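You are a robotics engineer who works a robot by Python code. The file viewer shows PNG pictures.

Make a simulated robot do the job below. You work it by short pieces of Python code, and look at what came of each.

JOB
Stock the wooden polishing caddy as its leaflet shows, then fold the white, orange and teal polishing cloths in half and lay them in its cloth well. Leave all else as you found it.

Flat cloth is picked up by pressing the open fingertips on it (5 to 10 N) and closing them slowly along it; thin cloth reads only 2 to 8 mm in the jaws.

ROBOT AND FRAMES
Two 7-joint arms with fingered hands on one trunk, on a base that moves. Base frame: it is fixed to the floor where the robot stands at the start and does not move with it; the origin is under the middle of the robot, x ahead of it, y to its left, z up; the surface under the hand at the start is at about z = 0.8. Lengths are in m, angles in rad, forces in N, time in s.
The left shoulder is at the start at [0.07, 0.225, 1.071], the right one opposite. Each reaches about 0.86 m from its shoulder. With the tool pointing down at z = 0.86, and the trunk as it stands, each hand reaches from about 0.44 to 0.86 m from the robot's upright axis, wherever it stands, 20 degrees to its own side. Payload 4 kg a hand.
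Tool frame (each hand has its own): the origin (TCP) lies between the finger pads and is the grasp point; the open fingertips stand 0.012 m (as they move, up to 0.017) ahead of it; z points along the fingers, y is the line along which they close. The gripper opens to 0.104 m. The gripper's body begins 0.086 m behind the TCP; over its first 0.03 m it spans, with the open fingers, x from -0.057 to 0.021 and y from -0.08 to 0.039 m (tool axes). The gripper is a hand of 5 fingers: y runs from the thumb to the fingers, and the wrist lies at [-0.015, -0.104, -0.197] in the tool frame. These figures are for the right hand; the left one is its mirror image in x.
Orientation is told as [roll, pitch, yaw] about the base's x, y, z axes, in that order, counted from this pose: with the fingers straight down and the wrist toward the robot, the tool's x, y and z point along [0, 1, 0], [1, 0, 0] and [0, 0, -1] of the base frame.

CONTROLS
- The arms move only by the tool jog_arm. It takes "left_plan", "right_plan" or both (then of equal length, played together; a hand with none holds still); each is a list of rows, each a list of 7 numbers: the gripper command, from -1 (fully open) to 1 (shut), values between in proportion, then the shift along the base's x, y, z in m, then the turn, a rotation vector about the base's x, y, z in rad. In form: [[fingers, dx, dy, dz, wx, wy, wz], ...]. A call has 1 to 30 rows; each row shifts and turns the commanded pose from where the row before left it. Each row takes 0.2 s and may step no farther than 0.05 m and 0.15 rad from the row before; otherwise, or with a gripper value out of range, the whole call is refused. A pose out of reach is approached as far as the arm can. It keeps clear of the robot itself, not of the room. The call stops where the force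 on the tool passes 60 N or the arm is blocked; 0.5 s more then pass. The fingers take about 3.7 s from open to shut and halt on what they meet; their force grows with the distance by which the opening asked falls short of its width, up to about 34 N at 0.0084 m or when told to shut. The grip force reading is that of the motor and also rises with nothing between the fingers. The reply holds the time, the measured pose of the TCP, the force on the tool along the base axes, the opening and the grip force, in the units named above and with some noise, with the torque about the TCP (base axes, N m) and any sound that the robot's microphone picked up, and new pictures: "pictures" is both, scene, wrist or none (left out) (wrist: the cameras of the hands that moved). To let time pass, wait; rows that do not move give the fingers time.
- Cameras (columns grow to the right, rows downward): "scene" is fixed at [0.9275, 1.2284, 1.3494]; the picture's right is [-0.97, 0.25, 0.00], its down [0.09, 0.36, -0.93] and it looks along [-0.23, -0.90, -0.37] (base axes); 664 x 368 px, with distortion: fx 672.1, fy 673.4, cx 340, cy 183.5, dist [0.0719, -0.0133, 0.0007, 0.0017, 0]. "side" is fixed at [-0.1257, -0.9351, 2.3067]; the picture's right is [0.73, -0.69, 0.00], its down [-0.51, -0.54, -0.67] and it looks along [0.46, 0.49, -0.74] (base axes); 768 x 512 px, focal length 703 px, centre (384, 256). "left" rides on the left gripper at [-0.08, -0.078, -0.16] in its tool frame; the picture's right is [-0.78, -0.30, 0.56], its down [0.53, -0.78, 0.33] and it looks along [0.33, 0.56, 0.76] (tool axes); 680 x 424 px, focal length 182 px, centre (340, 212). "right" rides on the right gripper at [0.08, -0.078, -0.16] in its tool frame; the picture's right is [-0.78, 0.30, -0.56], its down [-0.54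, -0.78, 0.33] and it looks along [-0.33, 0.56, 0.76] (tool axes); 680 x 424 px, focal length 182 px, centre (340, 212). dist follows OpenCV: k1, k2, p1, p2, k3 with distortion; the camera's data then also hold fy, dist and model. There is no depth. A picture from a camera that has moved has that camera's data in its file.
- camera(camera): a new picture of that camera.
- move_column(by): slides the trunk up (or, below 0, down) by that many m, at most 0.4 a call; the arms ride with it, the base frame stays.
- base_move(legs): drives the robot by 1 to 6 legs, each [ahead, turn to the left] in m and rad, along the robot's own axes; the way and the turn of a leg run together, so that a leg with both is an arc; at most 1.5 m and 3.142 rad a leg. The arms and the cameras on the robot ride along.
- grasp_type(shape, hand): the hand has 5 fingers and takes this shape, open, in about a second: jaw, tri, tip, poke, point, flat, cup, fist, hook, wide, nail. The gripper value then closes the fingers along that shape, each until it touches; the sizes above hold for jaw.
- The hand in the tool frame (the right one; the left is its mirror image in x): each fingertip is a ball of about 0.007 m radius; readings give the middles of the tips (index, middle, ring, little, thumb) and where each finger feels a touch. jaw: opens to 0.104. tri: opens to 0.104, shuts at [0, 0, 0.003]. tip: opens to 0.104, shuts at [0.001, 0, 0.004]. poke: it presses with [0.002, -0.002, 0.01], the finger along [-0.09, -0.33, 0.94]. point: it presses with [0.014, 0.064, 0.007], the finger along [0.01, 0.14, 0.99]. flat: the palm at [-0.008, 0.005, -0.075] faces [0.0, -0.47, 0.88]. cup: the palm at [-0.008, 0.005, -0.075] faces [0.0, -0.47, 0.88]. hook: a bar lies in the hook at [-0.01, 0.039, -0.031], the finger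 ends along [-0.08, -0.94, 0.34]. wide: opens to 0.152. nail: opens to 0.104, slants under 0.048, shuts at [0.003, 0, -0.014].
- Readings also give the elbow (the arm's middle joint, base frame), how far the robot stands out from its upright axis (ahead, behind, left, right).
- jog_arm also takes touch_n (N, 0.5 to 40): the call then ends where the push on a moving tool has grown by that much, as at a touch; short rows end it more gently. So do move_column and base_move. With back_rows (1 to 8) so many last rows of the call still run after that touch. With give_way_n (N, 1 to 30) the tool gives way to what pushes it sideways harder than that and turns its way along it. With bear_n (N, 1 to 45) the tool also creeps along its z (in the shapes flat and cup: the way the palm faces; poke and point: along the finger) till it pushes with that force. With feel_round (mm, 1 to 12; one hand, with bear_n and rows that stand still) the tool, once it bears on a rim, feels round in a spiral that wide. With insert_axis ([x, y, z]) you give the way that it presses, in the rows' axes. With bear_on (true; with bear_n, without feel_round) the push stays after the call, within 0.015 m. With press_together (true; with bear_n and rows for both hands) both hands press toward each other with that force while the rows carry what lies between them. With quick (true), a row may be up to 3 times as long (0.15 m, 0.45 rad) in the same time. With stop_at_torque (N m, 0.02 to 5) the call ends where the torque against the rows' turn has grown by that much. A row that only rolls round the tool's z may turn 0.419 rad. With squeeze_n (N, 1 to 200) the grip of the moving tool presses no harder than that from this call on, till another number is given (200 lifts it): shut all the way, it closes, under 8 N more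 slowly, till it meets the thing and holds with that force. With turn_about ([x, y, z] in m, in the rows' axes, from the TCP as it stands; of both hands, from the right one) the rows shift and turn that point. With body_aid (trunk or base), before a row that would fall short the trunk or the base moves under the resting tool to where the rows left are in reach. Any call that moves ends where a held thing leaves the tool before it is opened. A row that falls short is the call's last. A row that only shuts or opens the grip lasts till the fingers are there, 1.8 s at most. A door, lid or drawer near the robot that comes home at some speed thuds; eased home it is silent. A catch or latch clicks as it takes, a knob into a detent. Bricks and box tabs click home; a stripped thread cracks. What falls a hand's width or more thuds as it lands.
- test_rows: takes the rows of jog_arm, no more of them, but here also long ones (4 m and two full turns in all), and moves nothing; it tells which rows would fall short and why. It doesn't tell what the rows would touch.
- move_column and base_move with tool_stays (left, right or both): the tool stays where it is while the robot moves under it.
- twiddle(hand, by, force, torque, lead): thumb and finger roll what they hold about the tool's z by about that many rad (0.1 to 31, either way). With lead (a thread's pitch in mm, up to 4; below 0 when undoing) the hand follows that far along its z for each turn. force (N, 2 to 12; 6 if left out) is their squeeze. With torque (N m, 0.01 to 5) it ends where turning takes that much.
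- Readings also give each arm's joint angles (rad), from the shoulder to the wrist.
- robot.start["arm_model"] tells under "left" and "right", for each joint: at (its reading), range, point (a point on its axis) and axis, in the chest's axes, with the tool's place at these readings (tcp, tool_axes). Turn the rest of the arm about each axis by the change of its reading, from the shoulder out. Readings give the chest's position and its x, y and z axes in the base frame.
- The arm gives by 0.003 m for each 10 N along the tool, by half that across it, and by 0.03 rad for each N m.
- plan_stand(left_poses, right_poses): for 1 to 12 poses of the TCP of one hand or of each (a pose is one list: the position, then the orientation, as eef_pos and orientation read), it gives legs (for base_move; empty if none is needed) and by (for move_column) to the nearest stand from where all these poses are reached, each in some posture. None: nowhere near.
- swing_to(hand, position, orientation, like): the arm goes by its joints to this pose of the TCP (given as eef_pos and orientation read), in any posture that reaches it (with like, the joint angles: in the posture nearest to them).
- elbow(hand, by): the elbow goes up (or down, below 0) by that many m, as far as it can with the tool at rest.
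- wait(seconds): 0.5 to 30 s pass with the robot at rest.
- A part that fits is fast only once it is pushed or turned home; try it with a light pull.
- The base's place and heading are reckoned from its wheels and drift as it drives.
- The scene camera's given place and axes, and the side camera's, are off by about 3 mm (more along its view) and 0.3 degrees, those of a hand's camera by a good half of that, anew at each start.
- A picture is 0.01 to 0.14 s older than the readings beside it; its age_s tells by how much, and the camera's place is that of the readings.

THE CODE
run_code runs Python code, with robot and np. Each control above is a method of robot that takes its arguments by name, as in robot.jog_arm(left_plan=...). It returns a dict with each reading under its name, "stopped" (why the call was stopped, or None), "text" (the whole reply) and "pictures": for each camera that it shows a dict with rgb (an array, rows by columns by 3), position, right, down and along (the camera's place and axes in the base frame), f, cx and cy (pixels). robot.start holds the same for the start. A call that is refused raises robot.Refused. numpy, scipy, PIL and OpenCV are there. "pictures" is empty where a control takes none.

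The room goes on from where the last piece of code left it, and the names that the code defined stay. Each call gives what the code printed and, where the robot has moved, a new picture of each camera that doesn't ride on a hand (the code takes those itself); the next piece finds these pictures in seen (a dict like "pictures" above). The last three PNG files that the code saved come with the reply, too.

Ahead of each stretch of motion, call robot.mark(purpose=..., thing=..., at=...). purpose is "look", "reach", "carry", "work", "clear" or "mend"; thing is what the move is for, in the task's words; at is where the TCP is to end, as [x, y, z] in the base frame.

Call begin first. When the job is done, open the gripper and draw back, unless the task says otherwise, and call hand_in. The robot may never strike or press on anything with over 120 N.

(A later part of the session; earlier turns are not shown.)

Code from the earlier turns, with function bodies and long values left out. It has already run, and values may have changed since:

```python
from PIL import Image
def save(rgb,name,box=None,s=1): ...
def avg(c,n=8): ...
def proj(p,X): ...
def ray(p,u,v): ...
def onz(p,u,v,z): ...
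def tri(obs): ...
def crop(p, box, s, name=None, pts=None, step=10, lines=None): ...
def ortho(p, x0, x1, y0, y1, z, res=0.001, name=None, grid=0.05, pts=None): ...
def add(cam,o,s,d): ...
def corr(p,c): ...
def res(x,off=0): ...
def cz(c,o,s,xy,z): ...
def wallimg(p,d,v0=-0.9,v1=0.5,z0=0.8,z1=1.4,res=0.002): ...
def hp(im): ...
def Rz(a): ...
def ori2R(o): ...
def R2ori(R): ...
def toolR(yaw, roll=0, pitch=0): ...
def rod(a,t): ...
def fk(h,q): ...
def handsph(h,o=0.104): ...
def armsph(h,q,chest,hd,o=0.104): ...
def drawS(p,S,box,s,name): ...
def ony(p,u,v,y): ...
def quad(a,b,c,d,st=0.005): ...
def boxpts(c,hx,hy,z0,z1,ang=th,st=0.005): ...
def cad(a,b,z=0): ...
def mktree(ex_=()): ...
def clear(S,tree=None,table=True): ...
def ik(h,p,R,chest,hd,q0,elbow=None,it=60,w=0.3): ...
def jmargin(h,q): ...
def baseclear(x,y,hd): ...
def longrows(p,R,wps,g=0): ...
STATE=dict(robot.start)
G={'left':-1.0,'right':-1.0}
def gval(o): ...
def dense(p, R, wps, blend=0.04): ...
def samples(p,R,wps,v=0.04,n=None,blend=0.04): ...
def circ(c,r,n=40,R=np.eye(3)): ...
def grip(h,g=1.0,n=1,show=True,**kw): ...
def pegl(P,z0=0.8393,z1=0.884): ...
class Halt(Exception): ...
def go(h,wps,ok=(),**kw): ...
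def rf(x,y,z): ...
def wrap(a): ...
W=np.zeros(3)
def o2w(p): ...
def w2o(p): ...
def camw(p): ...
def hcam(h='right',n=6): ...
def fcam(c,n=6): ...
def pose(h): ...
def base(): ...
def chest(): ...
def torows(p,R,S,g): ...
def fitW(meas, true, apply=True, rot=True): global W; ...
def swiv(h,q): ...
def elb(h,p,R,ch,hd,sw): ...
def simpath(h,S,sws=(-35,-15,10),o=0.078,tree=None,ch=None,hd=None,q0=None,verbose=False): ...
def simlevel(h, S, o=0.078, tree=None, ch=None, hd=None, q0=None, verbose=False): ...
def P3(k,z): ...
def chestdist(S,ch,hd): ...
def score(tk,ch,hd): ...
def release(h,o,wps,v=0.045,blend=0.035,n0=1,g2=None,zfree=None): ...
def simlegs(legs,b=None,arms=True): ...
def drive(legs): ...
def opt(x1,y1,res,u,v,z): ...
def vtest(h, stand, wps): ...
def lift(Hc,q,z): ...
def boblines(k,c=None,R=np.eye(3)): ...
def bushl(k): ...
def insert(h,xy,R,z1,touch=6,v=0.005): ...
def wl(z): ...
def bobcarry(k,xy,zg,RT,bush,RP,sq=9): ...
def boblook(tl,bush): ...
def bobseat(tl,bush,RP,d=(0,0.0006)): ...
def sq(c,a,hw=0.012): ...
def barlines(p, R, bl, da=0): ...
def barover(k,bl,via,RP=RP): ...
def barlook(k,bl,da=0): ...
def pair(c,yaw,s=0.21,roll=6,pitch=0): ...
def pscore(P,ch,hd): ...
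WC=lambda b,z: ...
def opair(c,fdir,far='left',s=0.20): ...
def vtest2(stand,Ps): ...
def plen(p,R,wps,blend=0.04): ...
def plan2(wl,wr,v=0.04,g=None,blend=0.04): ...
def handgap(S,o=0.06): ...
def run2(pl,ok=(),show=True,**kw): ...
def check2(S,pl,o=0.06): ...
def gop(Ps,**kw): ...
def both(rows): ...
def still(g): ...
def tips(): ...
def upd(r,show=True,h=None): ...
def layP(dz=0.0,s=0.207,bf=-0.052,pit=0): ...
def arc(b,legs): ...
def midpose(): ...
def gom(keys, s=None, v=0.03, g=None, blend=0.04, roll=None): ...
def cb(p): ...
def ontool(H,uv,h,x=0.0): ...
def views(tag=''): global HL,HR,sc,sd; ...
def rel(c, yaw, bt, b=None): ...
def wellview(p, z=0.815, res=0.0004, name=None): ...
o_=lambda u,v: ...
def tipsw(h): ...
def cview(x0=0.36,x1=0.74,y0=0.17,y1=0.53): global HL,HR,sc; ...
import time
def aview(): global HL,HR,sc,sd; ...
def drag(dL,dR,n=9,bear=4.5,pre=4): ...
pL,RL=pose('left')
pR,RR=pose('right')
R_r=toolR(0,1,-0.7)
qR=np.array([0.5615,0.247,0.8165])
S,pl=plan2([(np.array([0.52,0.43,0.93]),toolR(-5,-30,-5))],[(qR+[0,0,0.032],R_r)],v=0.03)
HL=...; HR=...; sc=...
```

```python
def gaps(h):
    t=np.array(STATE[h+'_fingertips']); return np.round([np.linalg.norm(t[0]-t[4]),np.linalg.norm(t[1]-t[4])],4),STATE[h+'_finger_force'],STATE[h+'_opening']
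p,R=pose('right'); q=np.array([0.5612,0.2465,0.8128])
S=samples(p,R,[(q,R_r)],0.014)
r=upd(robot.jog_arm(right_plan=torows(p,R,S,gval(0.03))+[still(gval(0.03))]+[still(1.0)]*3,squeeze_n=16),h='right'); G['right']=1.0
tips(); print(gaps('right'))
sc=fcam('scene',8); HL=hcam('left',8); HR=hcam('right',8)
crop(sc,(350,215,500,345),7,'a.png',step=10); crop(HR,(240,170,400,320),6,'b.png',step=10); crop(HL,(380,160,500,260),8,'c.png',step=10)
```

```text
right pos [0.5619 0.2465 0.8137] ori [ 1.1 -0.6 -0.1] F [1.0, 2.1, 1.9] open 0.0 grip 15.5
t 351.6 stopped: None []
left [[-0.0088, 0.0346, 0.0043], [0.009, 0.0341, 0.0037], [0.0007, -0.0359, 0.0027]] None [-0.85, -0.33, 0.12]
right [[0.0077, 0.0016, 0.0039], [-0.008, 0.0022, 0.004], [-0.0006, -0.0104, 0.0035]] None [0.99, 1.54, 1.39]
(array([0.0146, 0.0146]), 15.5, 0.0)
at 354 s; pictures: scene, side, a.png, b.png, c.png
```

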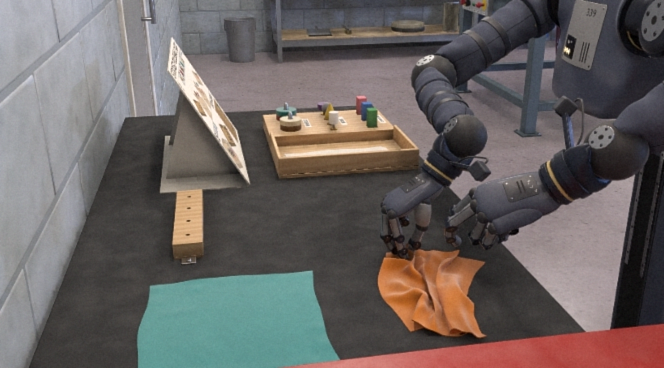

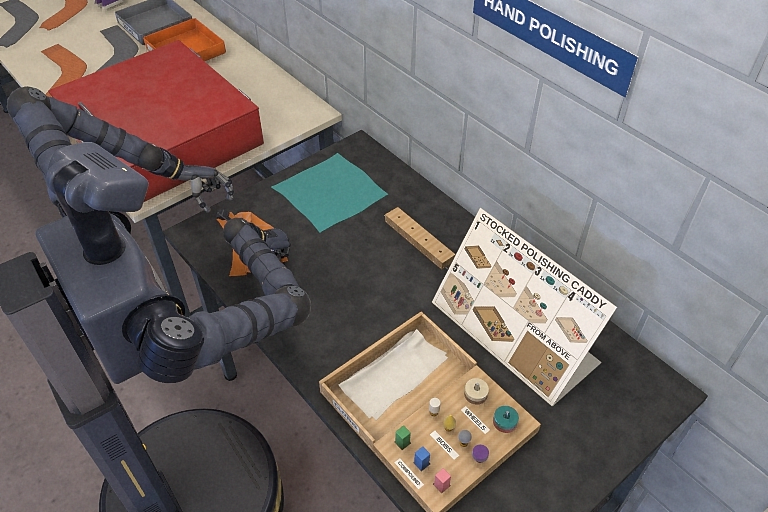

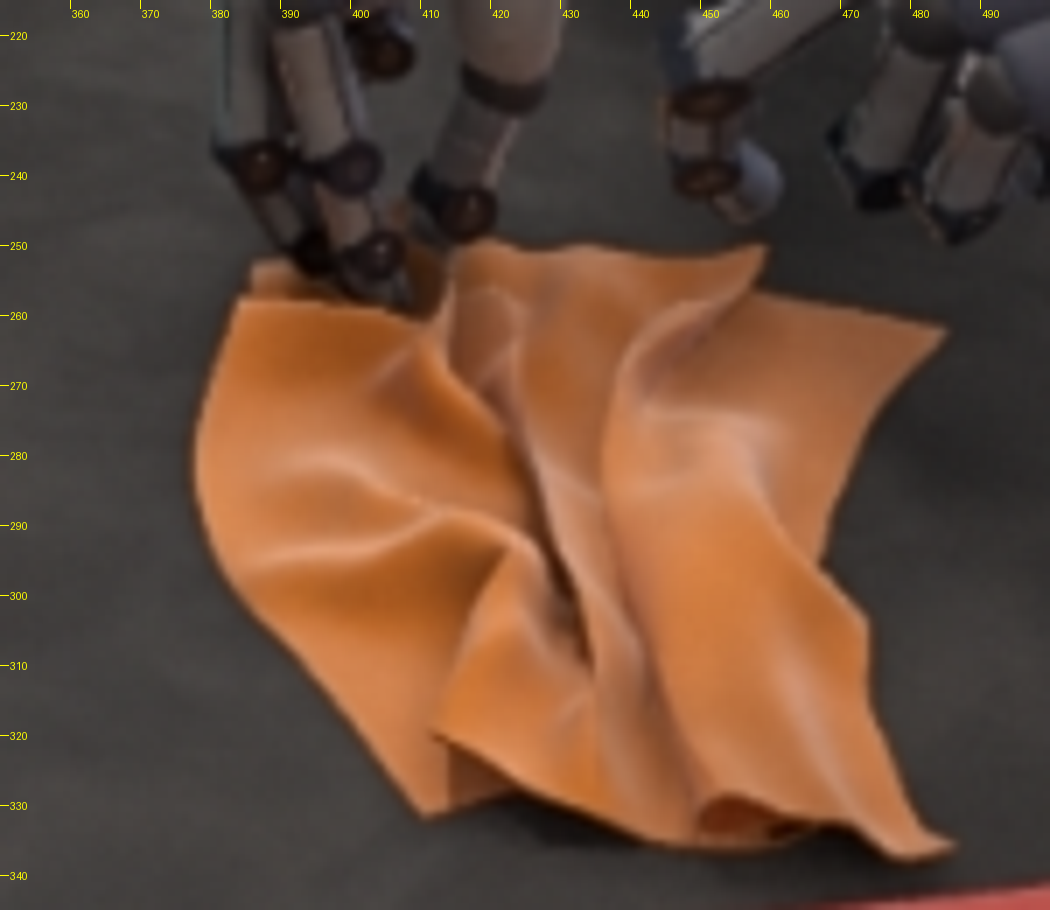

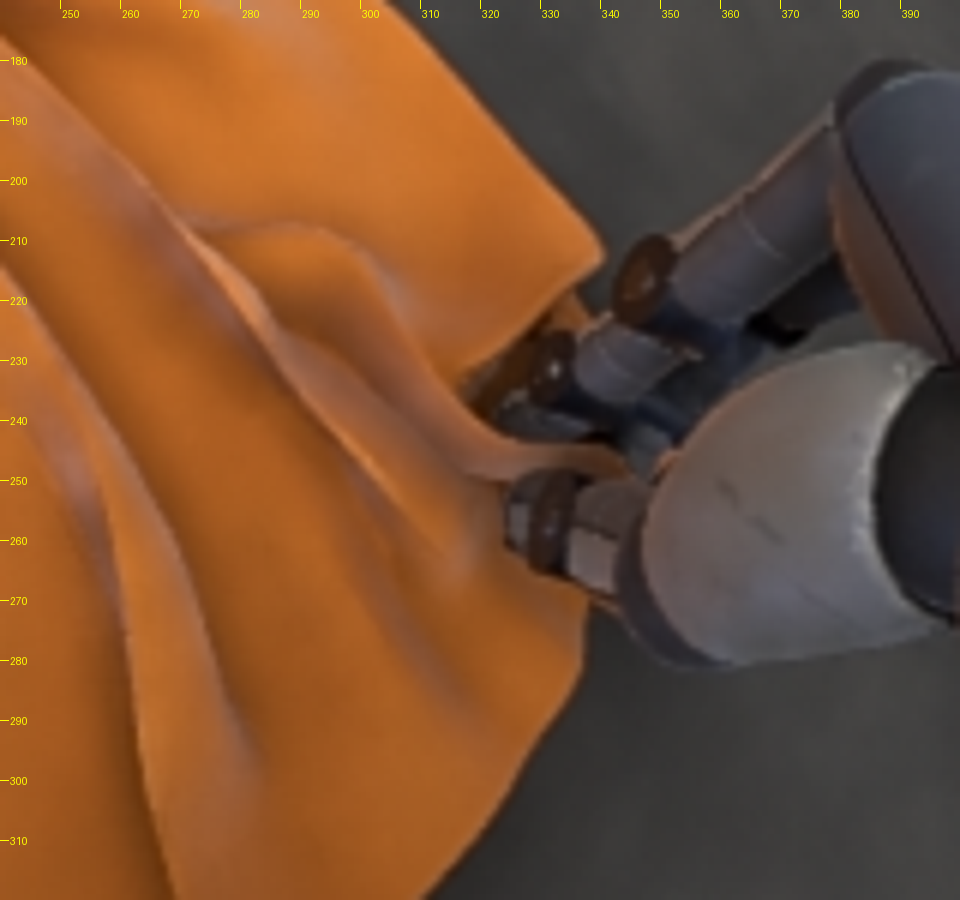

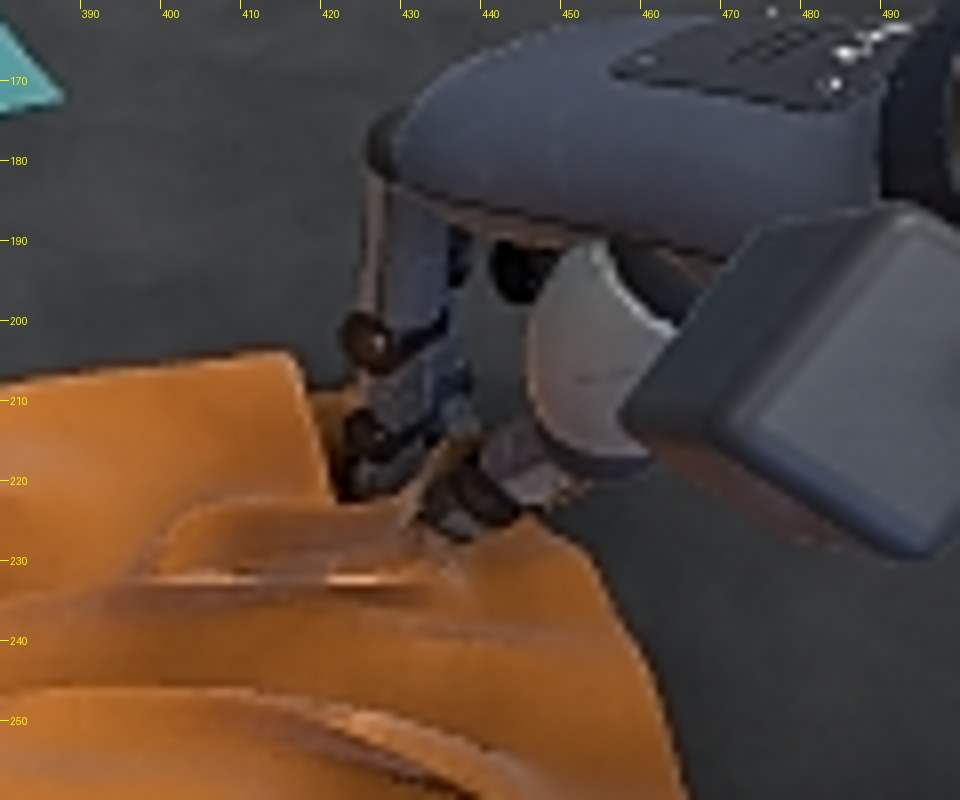

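```python
p,R=pose('right')
wps=[(p+[0,0.005,0.06],R),(np.array([0.585,0.27,0.98]),toolR(0,3,-10)),(np.array([0.62,0.24,1.12]),toolR(0,5,-25))]
S=samples(p,R,wps,0.022); rows=torows(p,R,S,1.0)
SL=[pose('left')]*len(S); print(len(rows),handgap({'left':SL,'right':S},0.055))
t=[l for l in robot.test_rows(right_plan=rows)['text'].split('\n') if 'fingertips' not in l]; print(t)
if t==['every row is in reach']:
    robot.mark(purpose='mend',thing='orange polishing cloth',at=[float(a) for a in w2o(wps[-1][0])])
    r=upd(robot.jog_arm(right_plan=rows),h='right'); print(gaps('right')); aview()
```

```text
16 0.07644676784466078
['every row is in reach']
right pos [0.6198 0.2397 1.1187] ori [  5.  -25.    0.1] F [-0.3, -0.2, 0.2] open 0.0 grip 15.9
t 357.9 stopped: None []
(array([0.0137, 0.0147]), 15.9, 0.0)
at 363 s; pictures: scene, side, a.png, b.png, c.png
```

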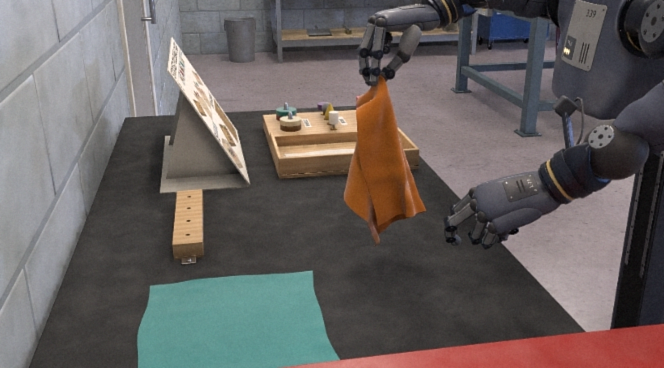

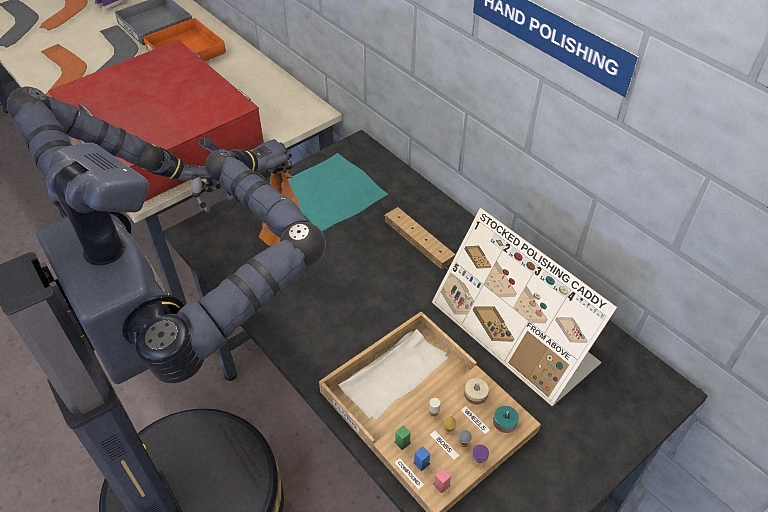

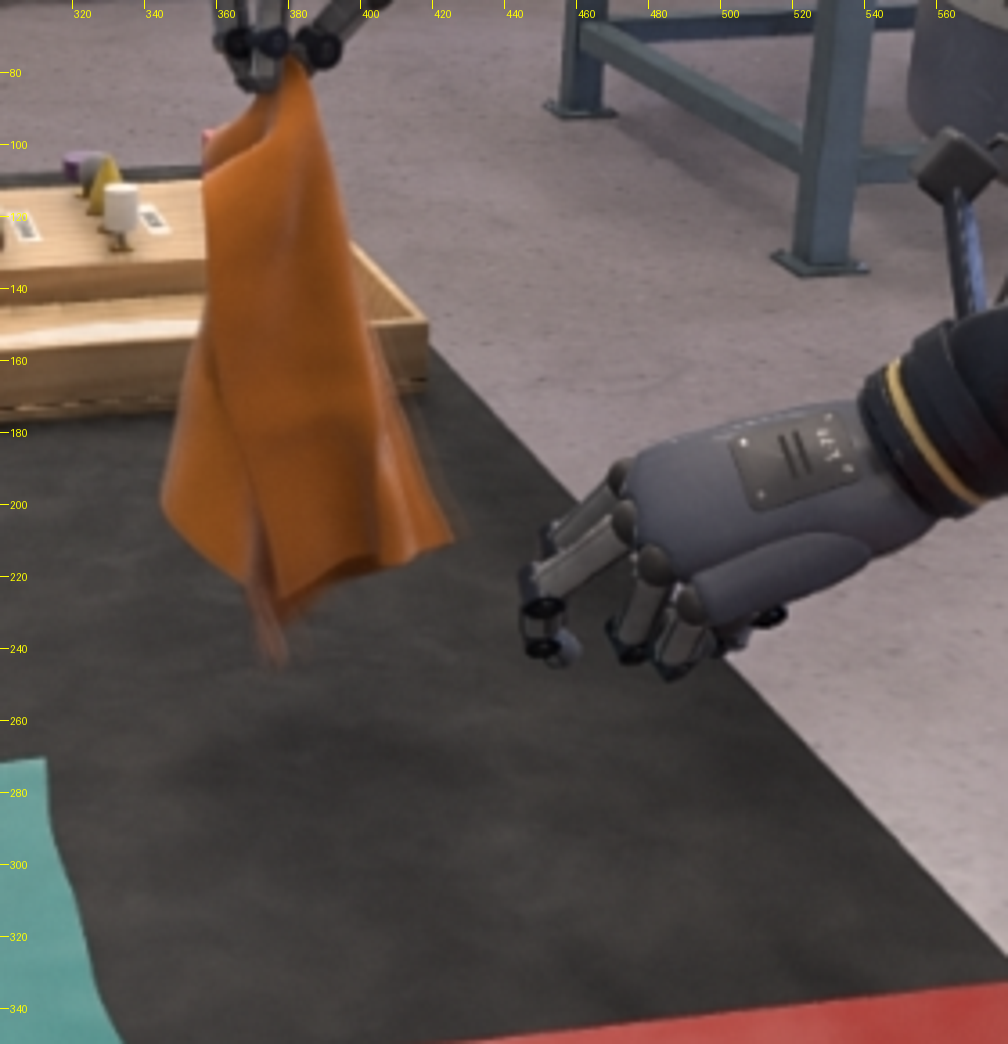

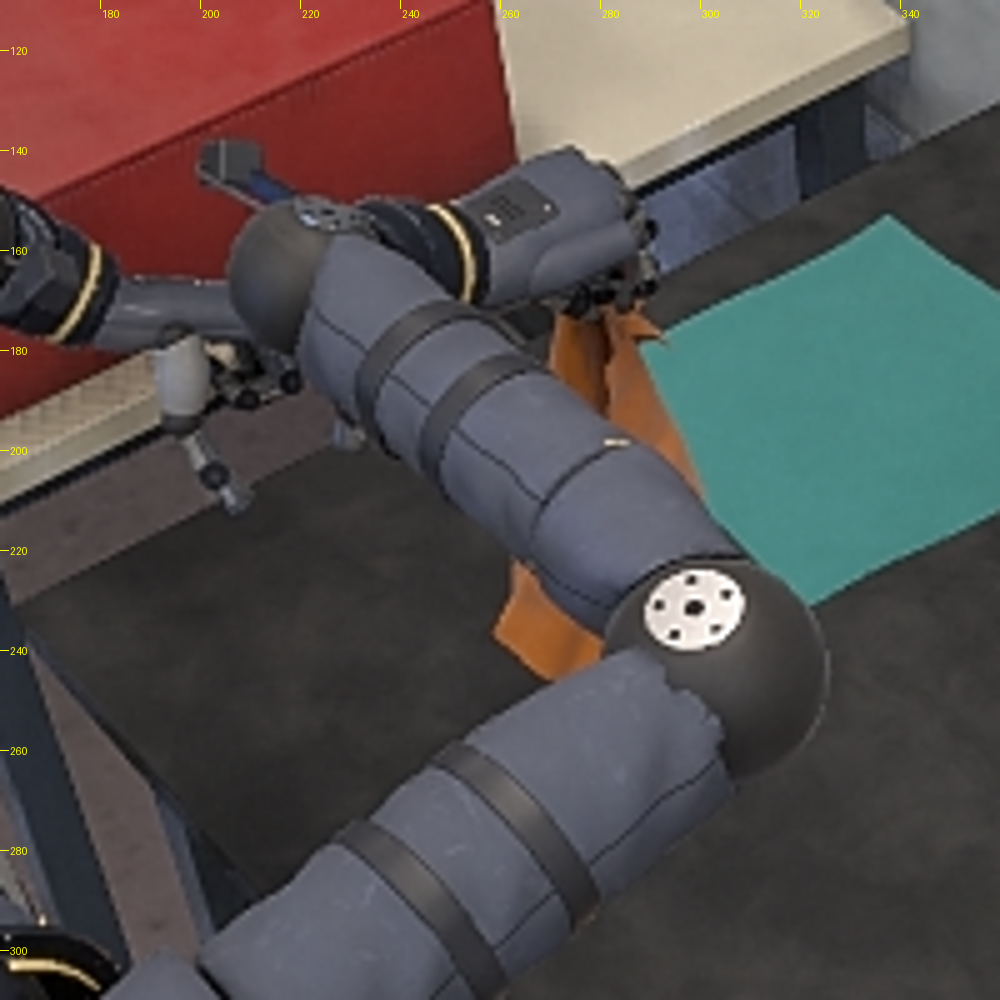

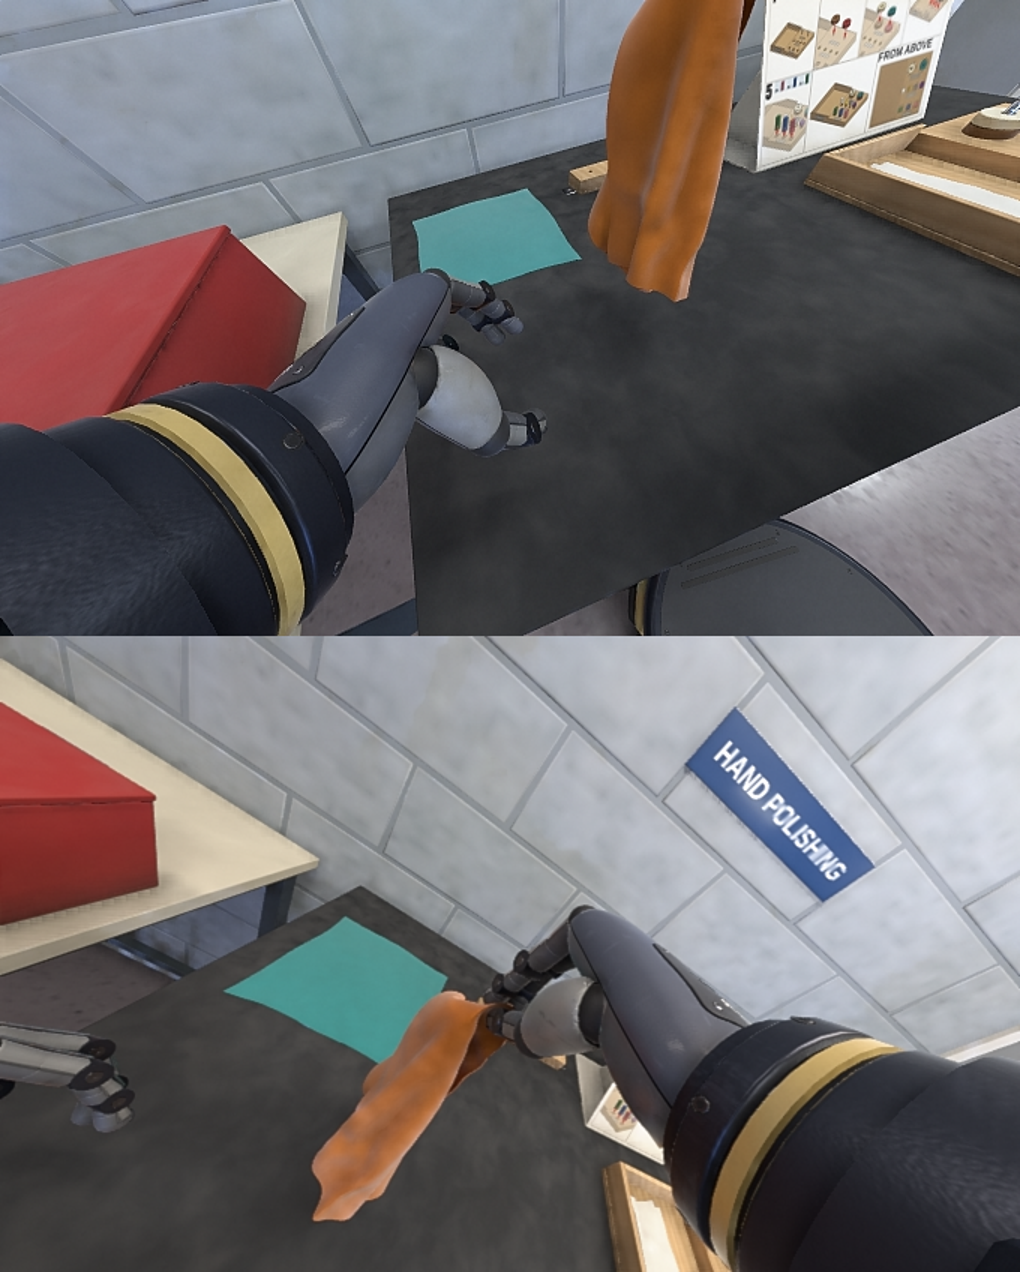

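```python
sc=fcam('scene',6); HL=hcam('left',6); HR=hcam('right',6); sd=fcam('side',6)
crop(sc,(325,60,450,260),5.5,'a.png',step=10); crop(HL,(370,0,520,215),5,'b.png',step=10); crop(HR,(195,220,355,400),6,'c.png',step=10)
```

```text
at 363 s; pictures: a.png, b.png, c.png
```

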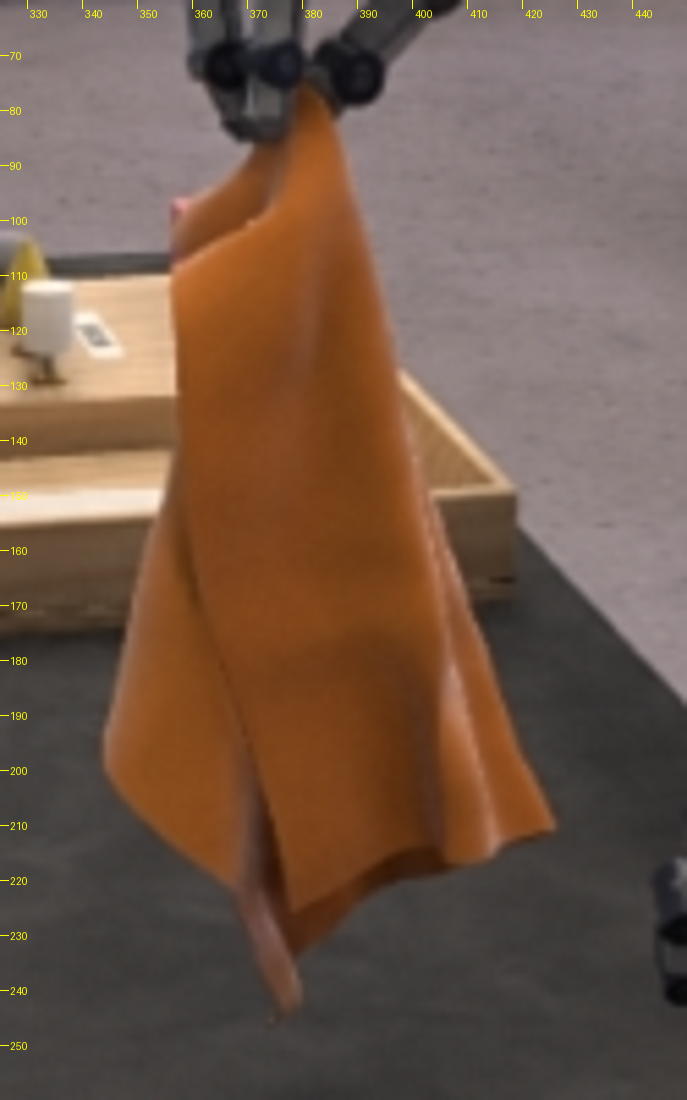

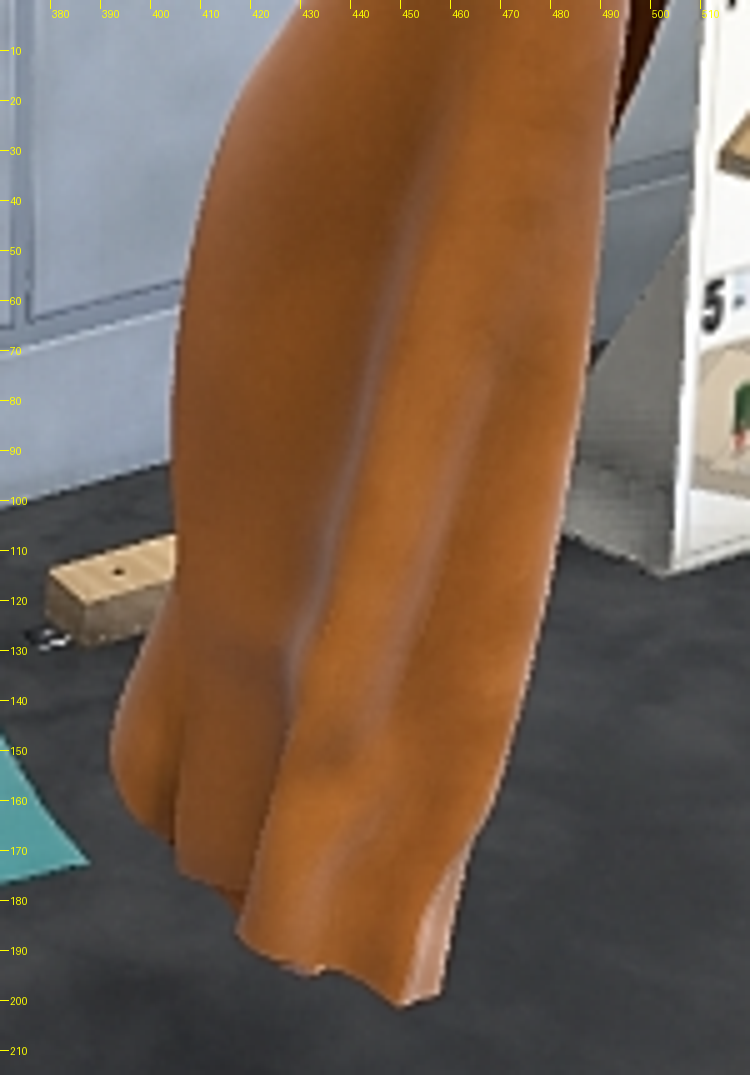

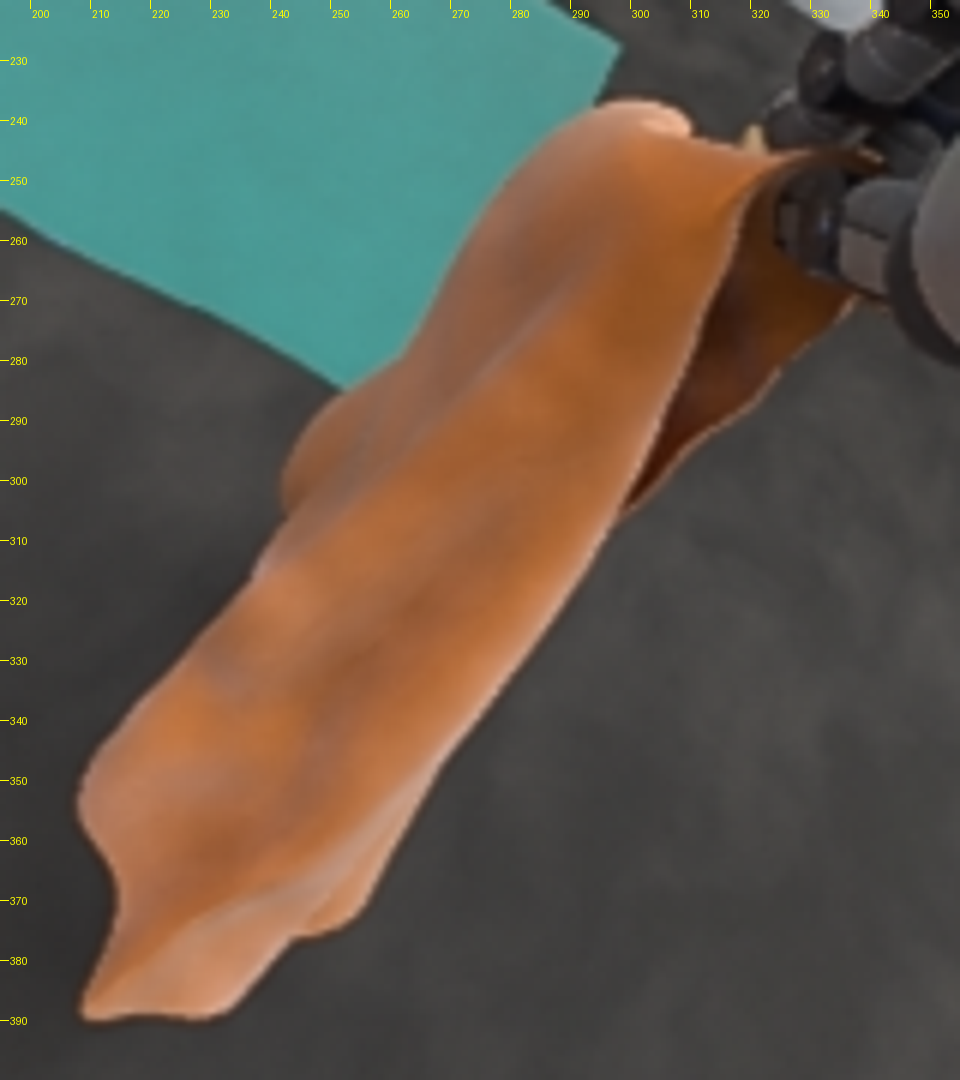

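```python
PS={'a':(378.5,225.5),'b':(405,217),'c':(414,215),'d':(426,210),'e':(377,245),'f':(344,198),'g':(368,221),'h':(380,234),'i':(356,110)}
PL={'A':(405.5,174.5),'B':(417,186),'C':(432,194.5),'D':(450,201),'E':(458,198.5),'F':(392,152),'G':(403,168)}
PR={'1':(208.5,389),'2':(232,389),'3':(252,374),'4':(208,353),'5':(242,301),'6':(300,237)}
for k,u in PS.items():
    o=[]
    for H,P in((HL,PL),(HR,PR)):
        c=sorted((round(float(np.abs(tri([(sc,u),(H,w)])[1]).sum()),1),n) for n,w in P.items())[:2]
        o.append([(n,e,np.round(tri([(sc,u),(H,P[n])])[0],3).tolist()) for e,n in c if e<5])
    print(k,o)
crop(sd,(240,150,330,260),9,'a.png',step=10)
```

```text
a [[('A', 0.7, [0.621, 0.28, 0.887])], []]
b [[('B', 1.9, [0.579, 0.29, 0.902])], []]
c [[('E', 0.3, [0.544, 0.239, 0.88]), ('B', 3.0, [0.57, 0.301, 0.911])], [('4', 0.9, [0.566, 0.292, 0.906]), ('2', 1.0, [0.545, 0.241, 0.881])]]
d [[('C', 1.3, [0.546, 0.295, 0.914]), ('D', 1.4, [0.535, 0.27, 0.901])], [('1', 0.3, [0.536, 0.271, 0.902])]]
e [[('C', 0.9, [0.604, 0.22, 0.822]), ('D', 2.1, [0.59, 0.179, 0.799])], []]
f [[], []]
g [[], [('5', 1.0, [0.641, 0.285, 0.901])]]
h [[('B', 1.7, [0.61, 0.258, 0.86])], []]
i [[], []]
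at 363 s; pictures: a.png
```

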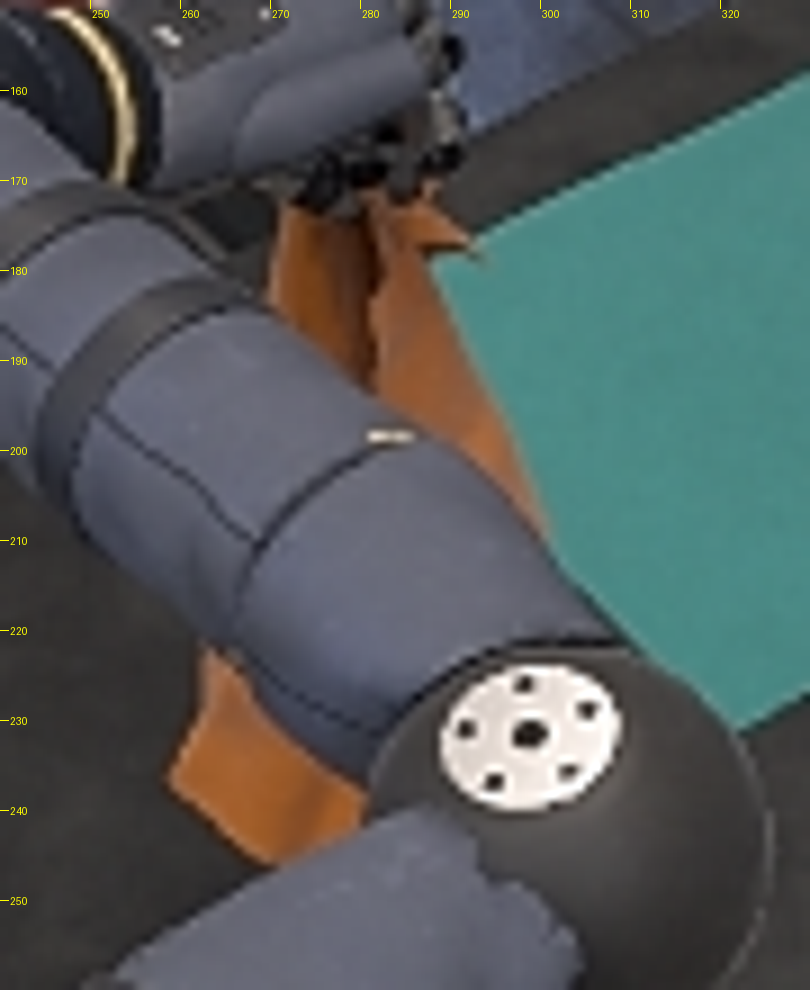

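```python
pR,RR=pose('right')
RLg=toolR(0,-82,0)
S,pl=plan2([(np.array([0.595,0.345,0.92]),RLg)],[(pR+[0,0,0.095],RR)],v=0.03)
for row in pl['left_plan']: row[0]=gval(0.055)
for row in pl['right_plan']: row[0]=1.0
tp={k:v+[[v[-1][0],*[float(a) for a in Rz(-W[2])@np.array(d)],0,0,0]] for (k,v),d in zip(pl.items(),([0.01,-0.13,0],[0,0,0]))}
print([l for l in robot.test_rows(**tp)['text'].split('\n') if 'fingertips' not in l])
if check2(S,pl,o=0.055):
    robot.mark(purpose='mend',thing='orange polishing cloth',at=[float(a) for a in w2o([0.604,0.22,0.93])])
    r=run2(pl,ok=('held thing',)); print(gaps('right'),o2w(STATE['left_elbow']))
```

```text
['every row is in reach']
12 rows ['every row is in reach'] gap 0.158
sw -20 hand 0.089 (sph 18,row 11) arm 0.085 (sph 26,row 11) jm 0.02 (j7,row 0) err 0.2524 D 0.34..0.46
sw -20 hand 0.313 (sph 12,row 0) arm 0.265 (sph 21,row 0) jm 0.21 (j2,row 11) err 0.0000 D 0.47..0.49
left pos [0.5952 0.3455 0.9199] ori [-82.1  -0.2   0.2] F [-0.2, 1.2, 1.5] open 0.0556 grip 0.0
right pos [0.6203 0.2403 1.2136] ori [  5.  -25.    0.1] F [-0.7, 0.5, -0.1] open 0.0 grip 15.4
t 366.3 stopped: None []
(array([0.0137, 0.0147]), 15.4, 0.0) [0.22840246 0.64079849 1.068     ]
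at 367 s; pictures: scene, side
```

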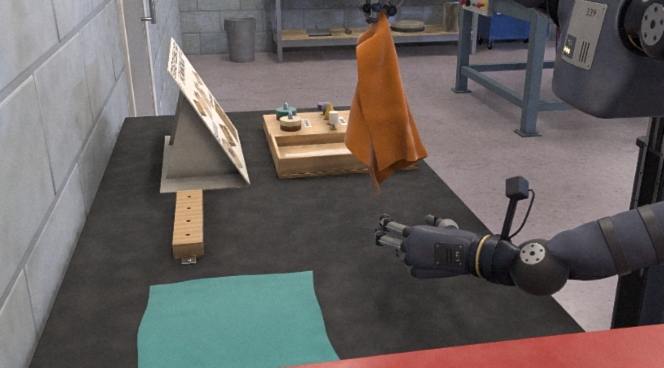

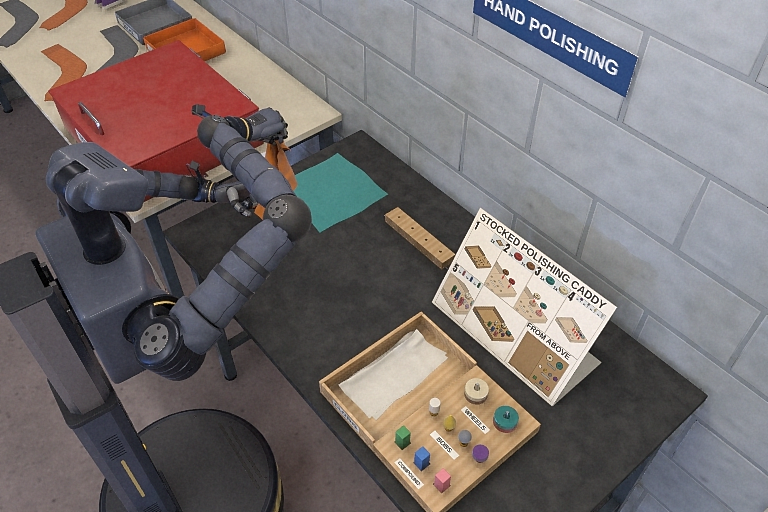

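```python
time.sleep(1.0)
sc=fcam('scene',6); HL=hcam('left',6); HR=hcam('right',6); sd=fcam('side',6)
crop(sc,(310,0,480,240),4.5,'a.png',step=10); crop(HL,(240,0,560,320),3.3,'b.png',step=20); crop(sd,(170,110,340,270),6,'c.png',step=10)
```

```text
at 367 s; pictures: a.png, b.png, c.png
```

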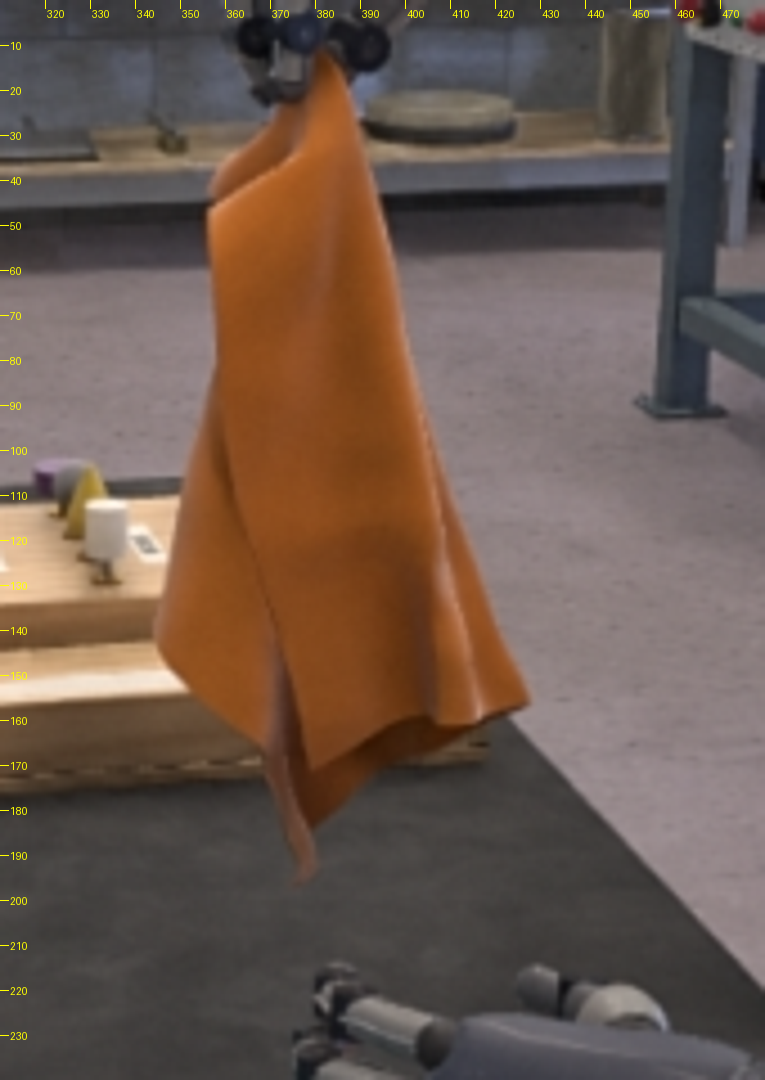

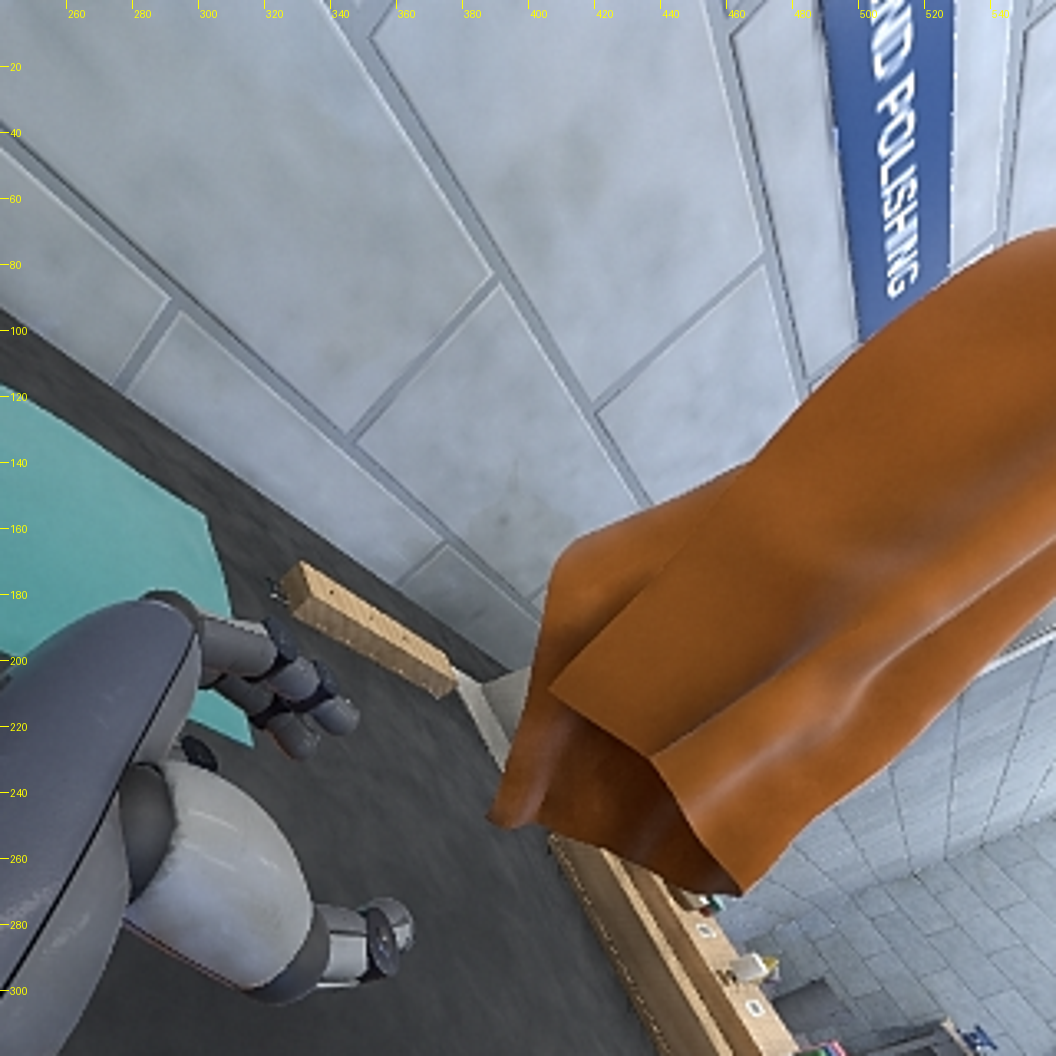

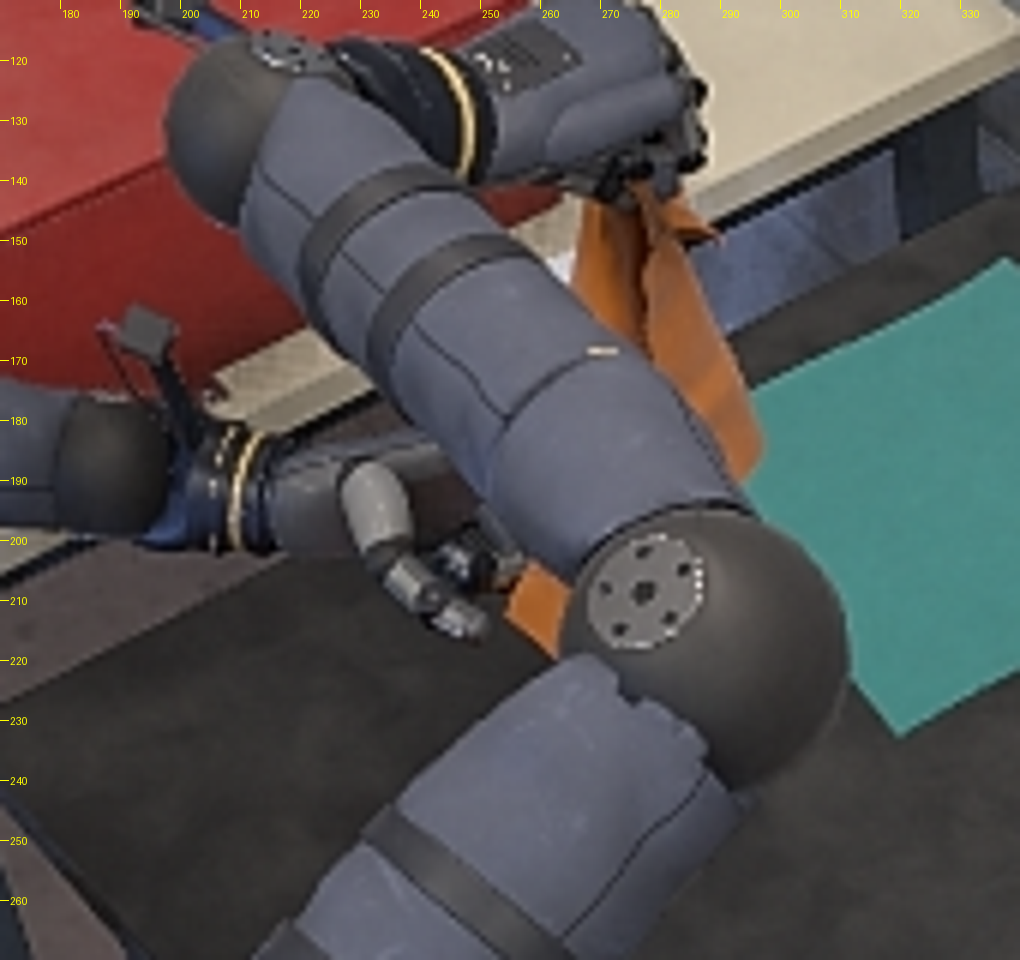

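```python
crop(HL,(370,170,470,280),9,'a.png',step=10); crop(sc,(340,130,420,205),12,'b.png',step=10)
print(tri([(sc,(375,196.5)),(HL,(387.5,247.8))]), tri([(sc,(379,170.8)),(HL,(406.8,208.8))]))
def match(u,poly,A=None,B=None):
    A=A or sc; B=B or HL; poly=np.array(poly,float); tt=np.linspace(0,len(poly)-1,160)
    P=np.c_[np.interp(tt,range(len(poly)),poly[:,0]),np.interp(tt,range(len(poly)),poly[:,1])]
    e=[np.abs(tri([(A,u),(B,w)])[1]).sum() for w in P]; i=int(np.argmin(e))
    return np.round(tri([(A,u),(B,P[i])])[0],3).tolist(),np.round(P[i],1).tolist(),round(float(e[i]),1)
e1=[(387.5,247.8),(393,232),(399,215),(403,197),(405,180),(409,168),(417,162)]
e2=[(387.5,247.8),(392,251),(403,249),(420,256),(445,267),(464,271)]
for u in[(374,190),(372,180),(369.5,170),(366,163),(356,156),(346,147)]: print('e1',u,match(u,e1))
for u in[(379,194),(380.5,189),(380,184),(388,177),(396,170),(410,163),(427,156.5)]: print('e2',u,match(u,e2))
```

```text
(array([0.61060742, 0.22612974, 0.9161436 ]), [[0.0, 0.0], [0.0, -0.0]]) (array([0.62153198, 0.27904113, 0.98248217]), [[0.0, -0.2], [-0.2, 0.1]])
e1 (374, 190) ([0.617, 0.239, 0.933], [391.0, 237.7], 0.0)
e1 (372, 180) ([0.626, 0.256, 0.959], [397.0, 220.8], 0.0)
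e1 (369.5, 170) ([0.637, 0.277, 0.984], [402.5, 199.4], 0.0)
e1 (366, 163) ([0.648, 0.294, 1.003], [405.2, 179.5], 0.0)
e1 (356, 156) ([0.662, 0.287, 1.013], [408.8, 168.7], 0.0)
e1 (346, 147) ([0.673, 0.271, 1.023], [415.8, 162.9], 0.0)
e2 (379, 194) ([0.604, 0.226, 0.92], [391.5, 250.6], 0.0)
e2 (380.5, 189) ([0.601, 0.224, 0.928], [397.3, 250.0], 0.0)
e2 (380, 184) ([0.6, 0.218, 0.934], [402.8, 249.0], 0.2)
e2 (388, 177) ([0.586, 0.219, 0.946], [413.9, 253.5], 0.0)
e2 (396, 170) ([0.572, 0.219, 0.957], [426.0, 258.6], 0.2)
e2 (410, 163) ([0.553, 0.233, 0.973], [442.5, 265.9], 0.0)
e2 (427, 156.5) ([0.536, 0.265, 0.994], [463.4, 270.9], 0.0)
at 367 s; pictures: a.png, b.png
```

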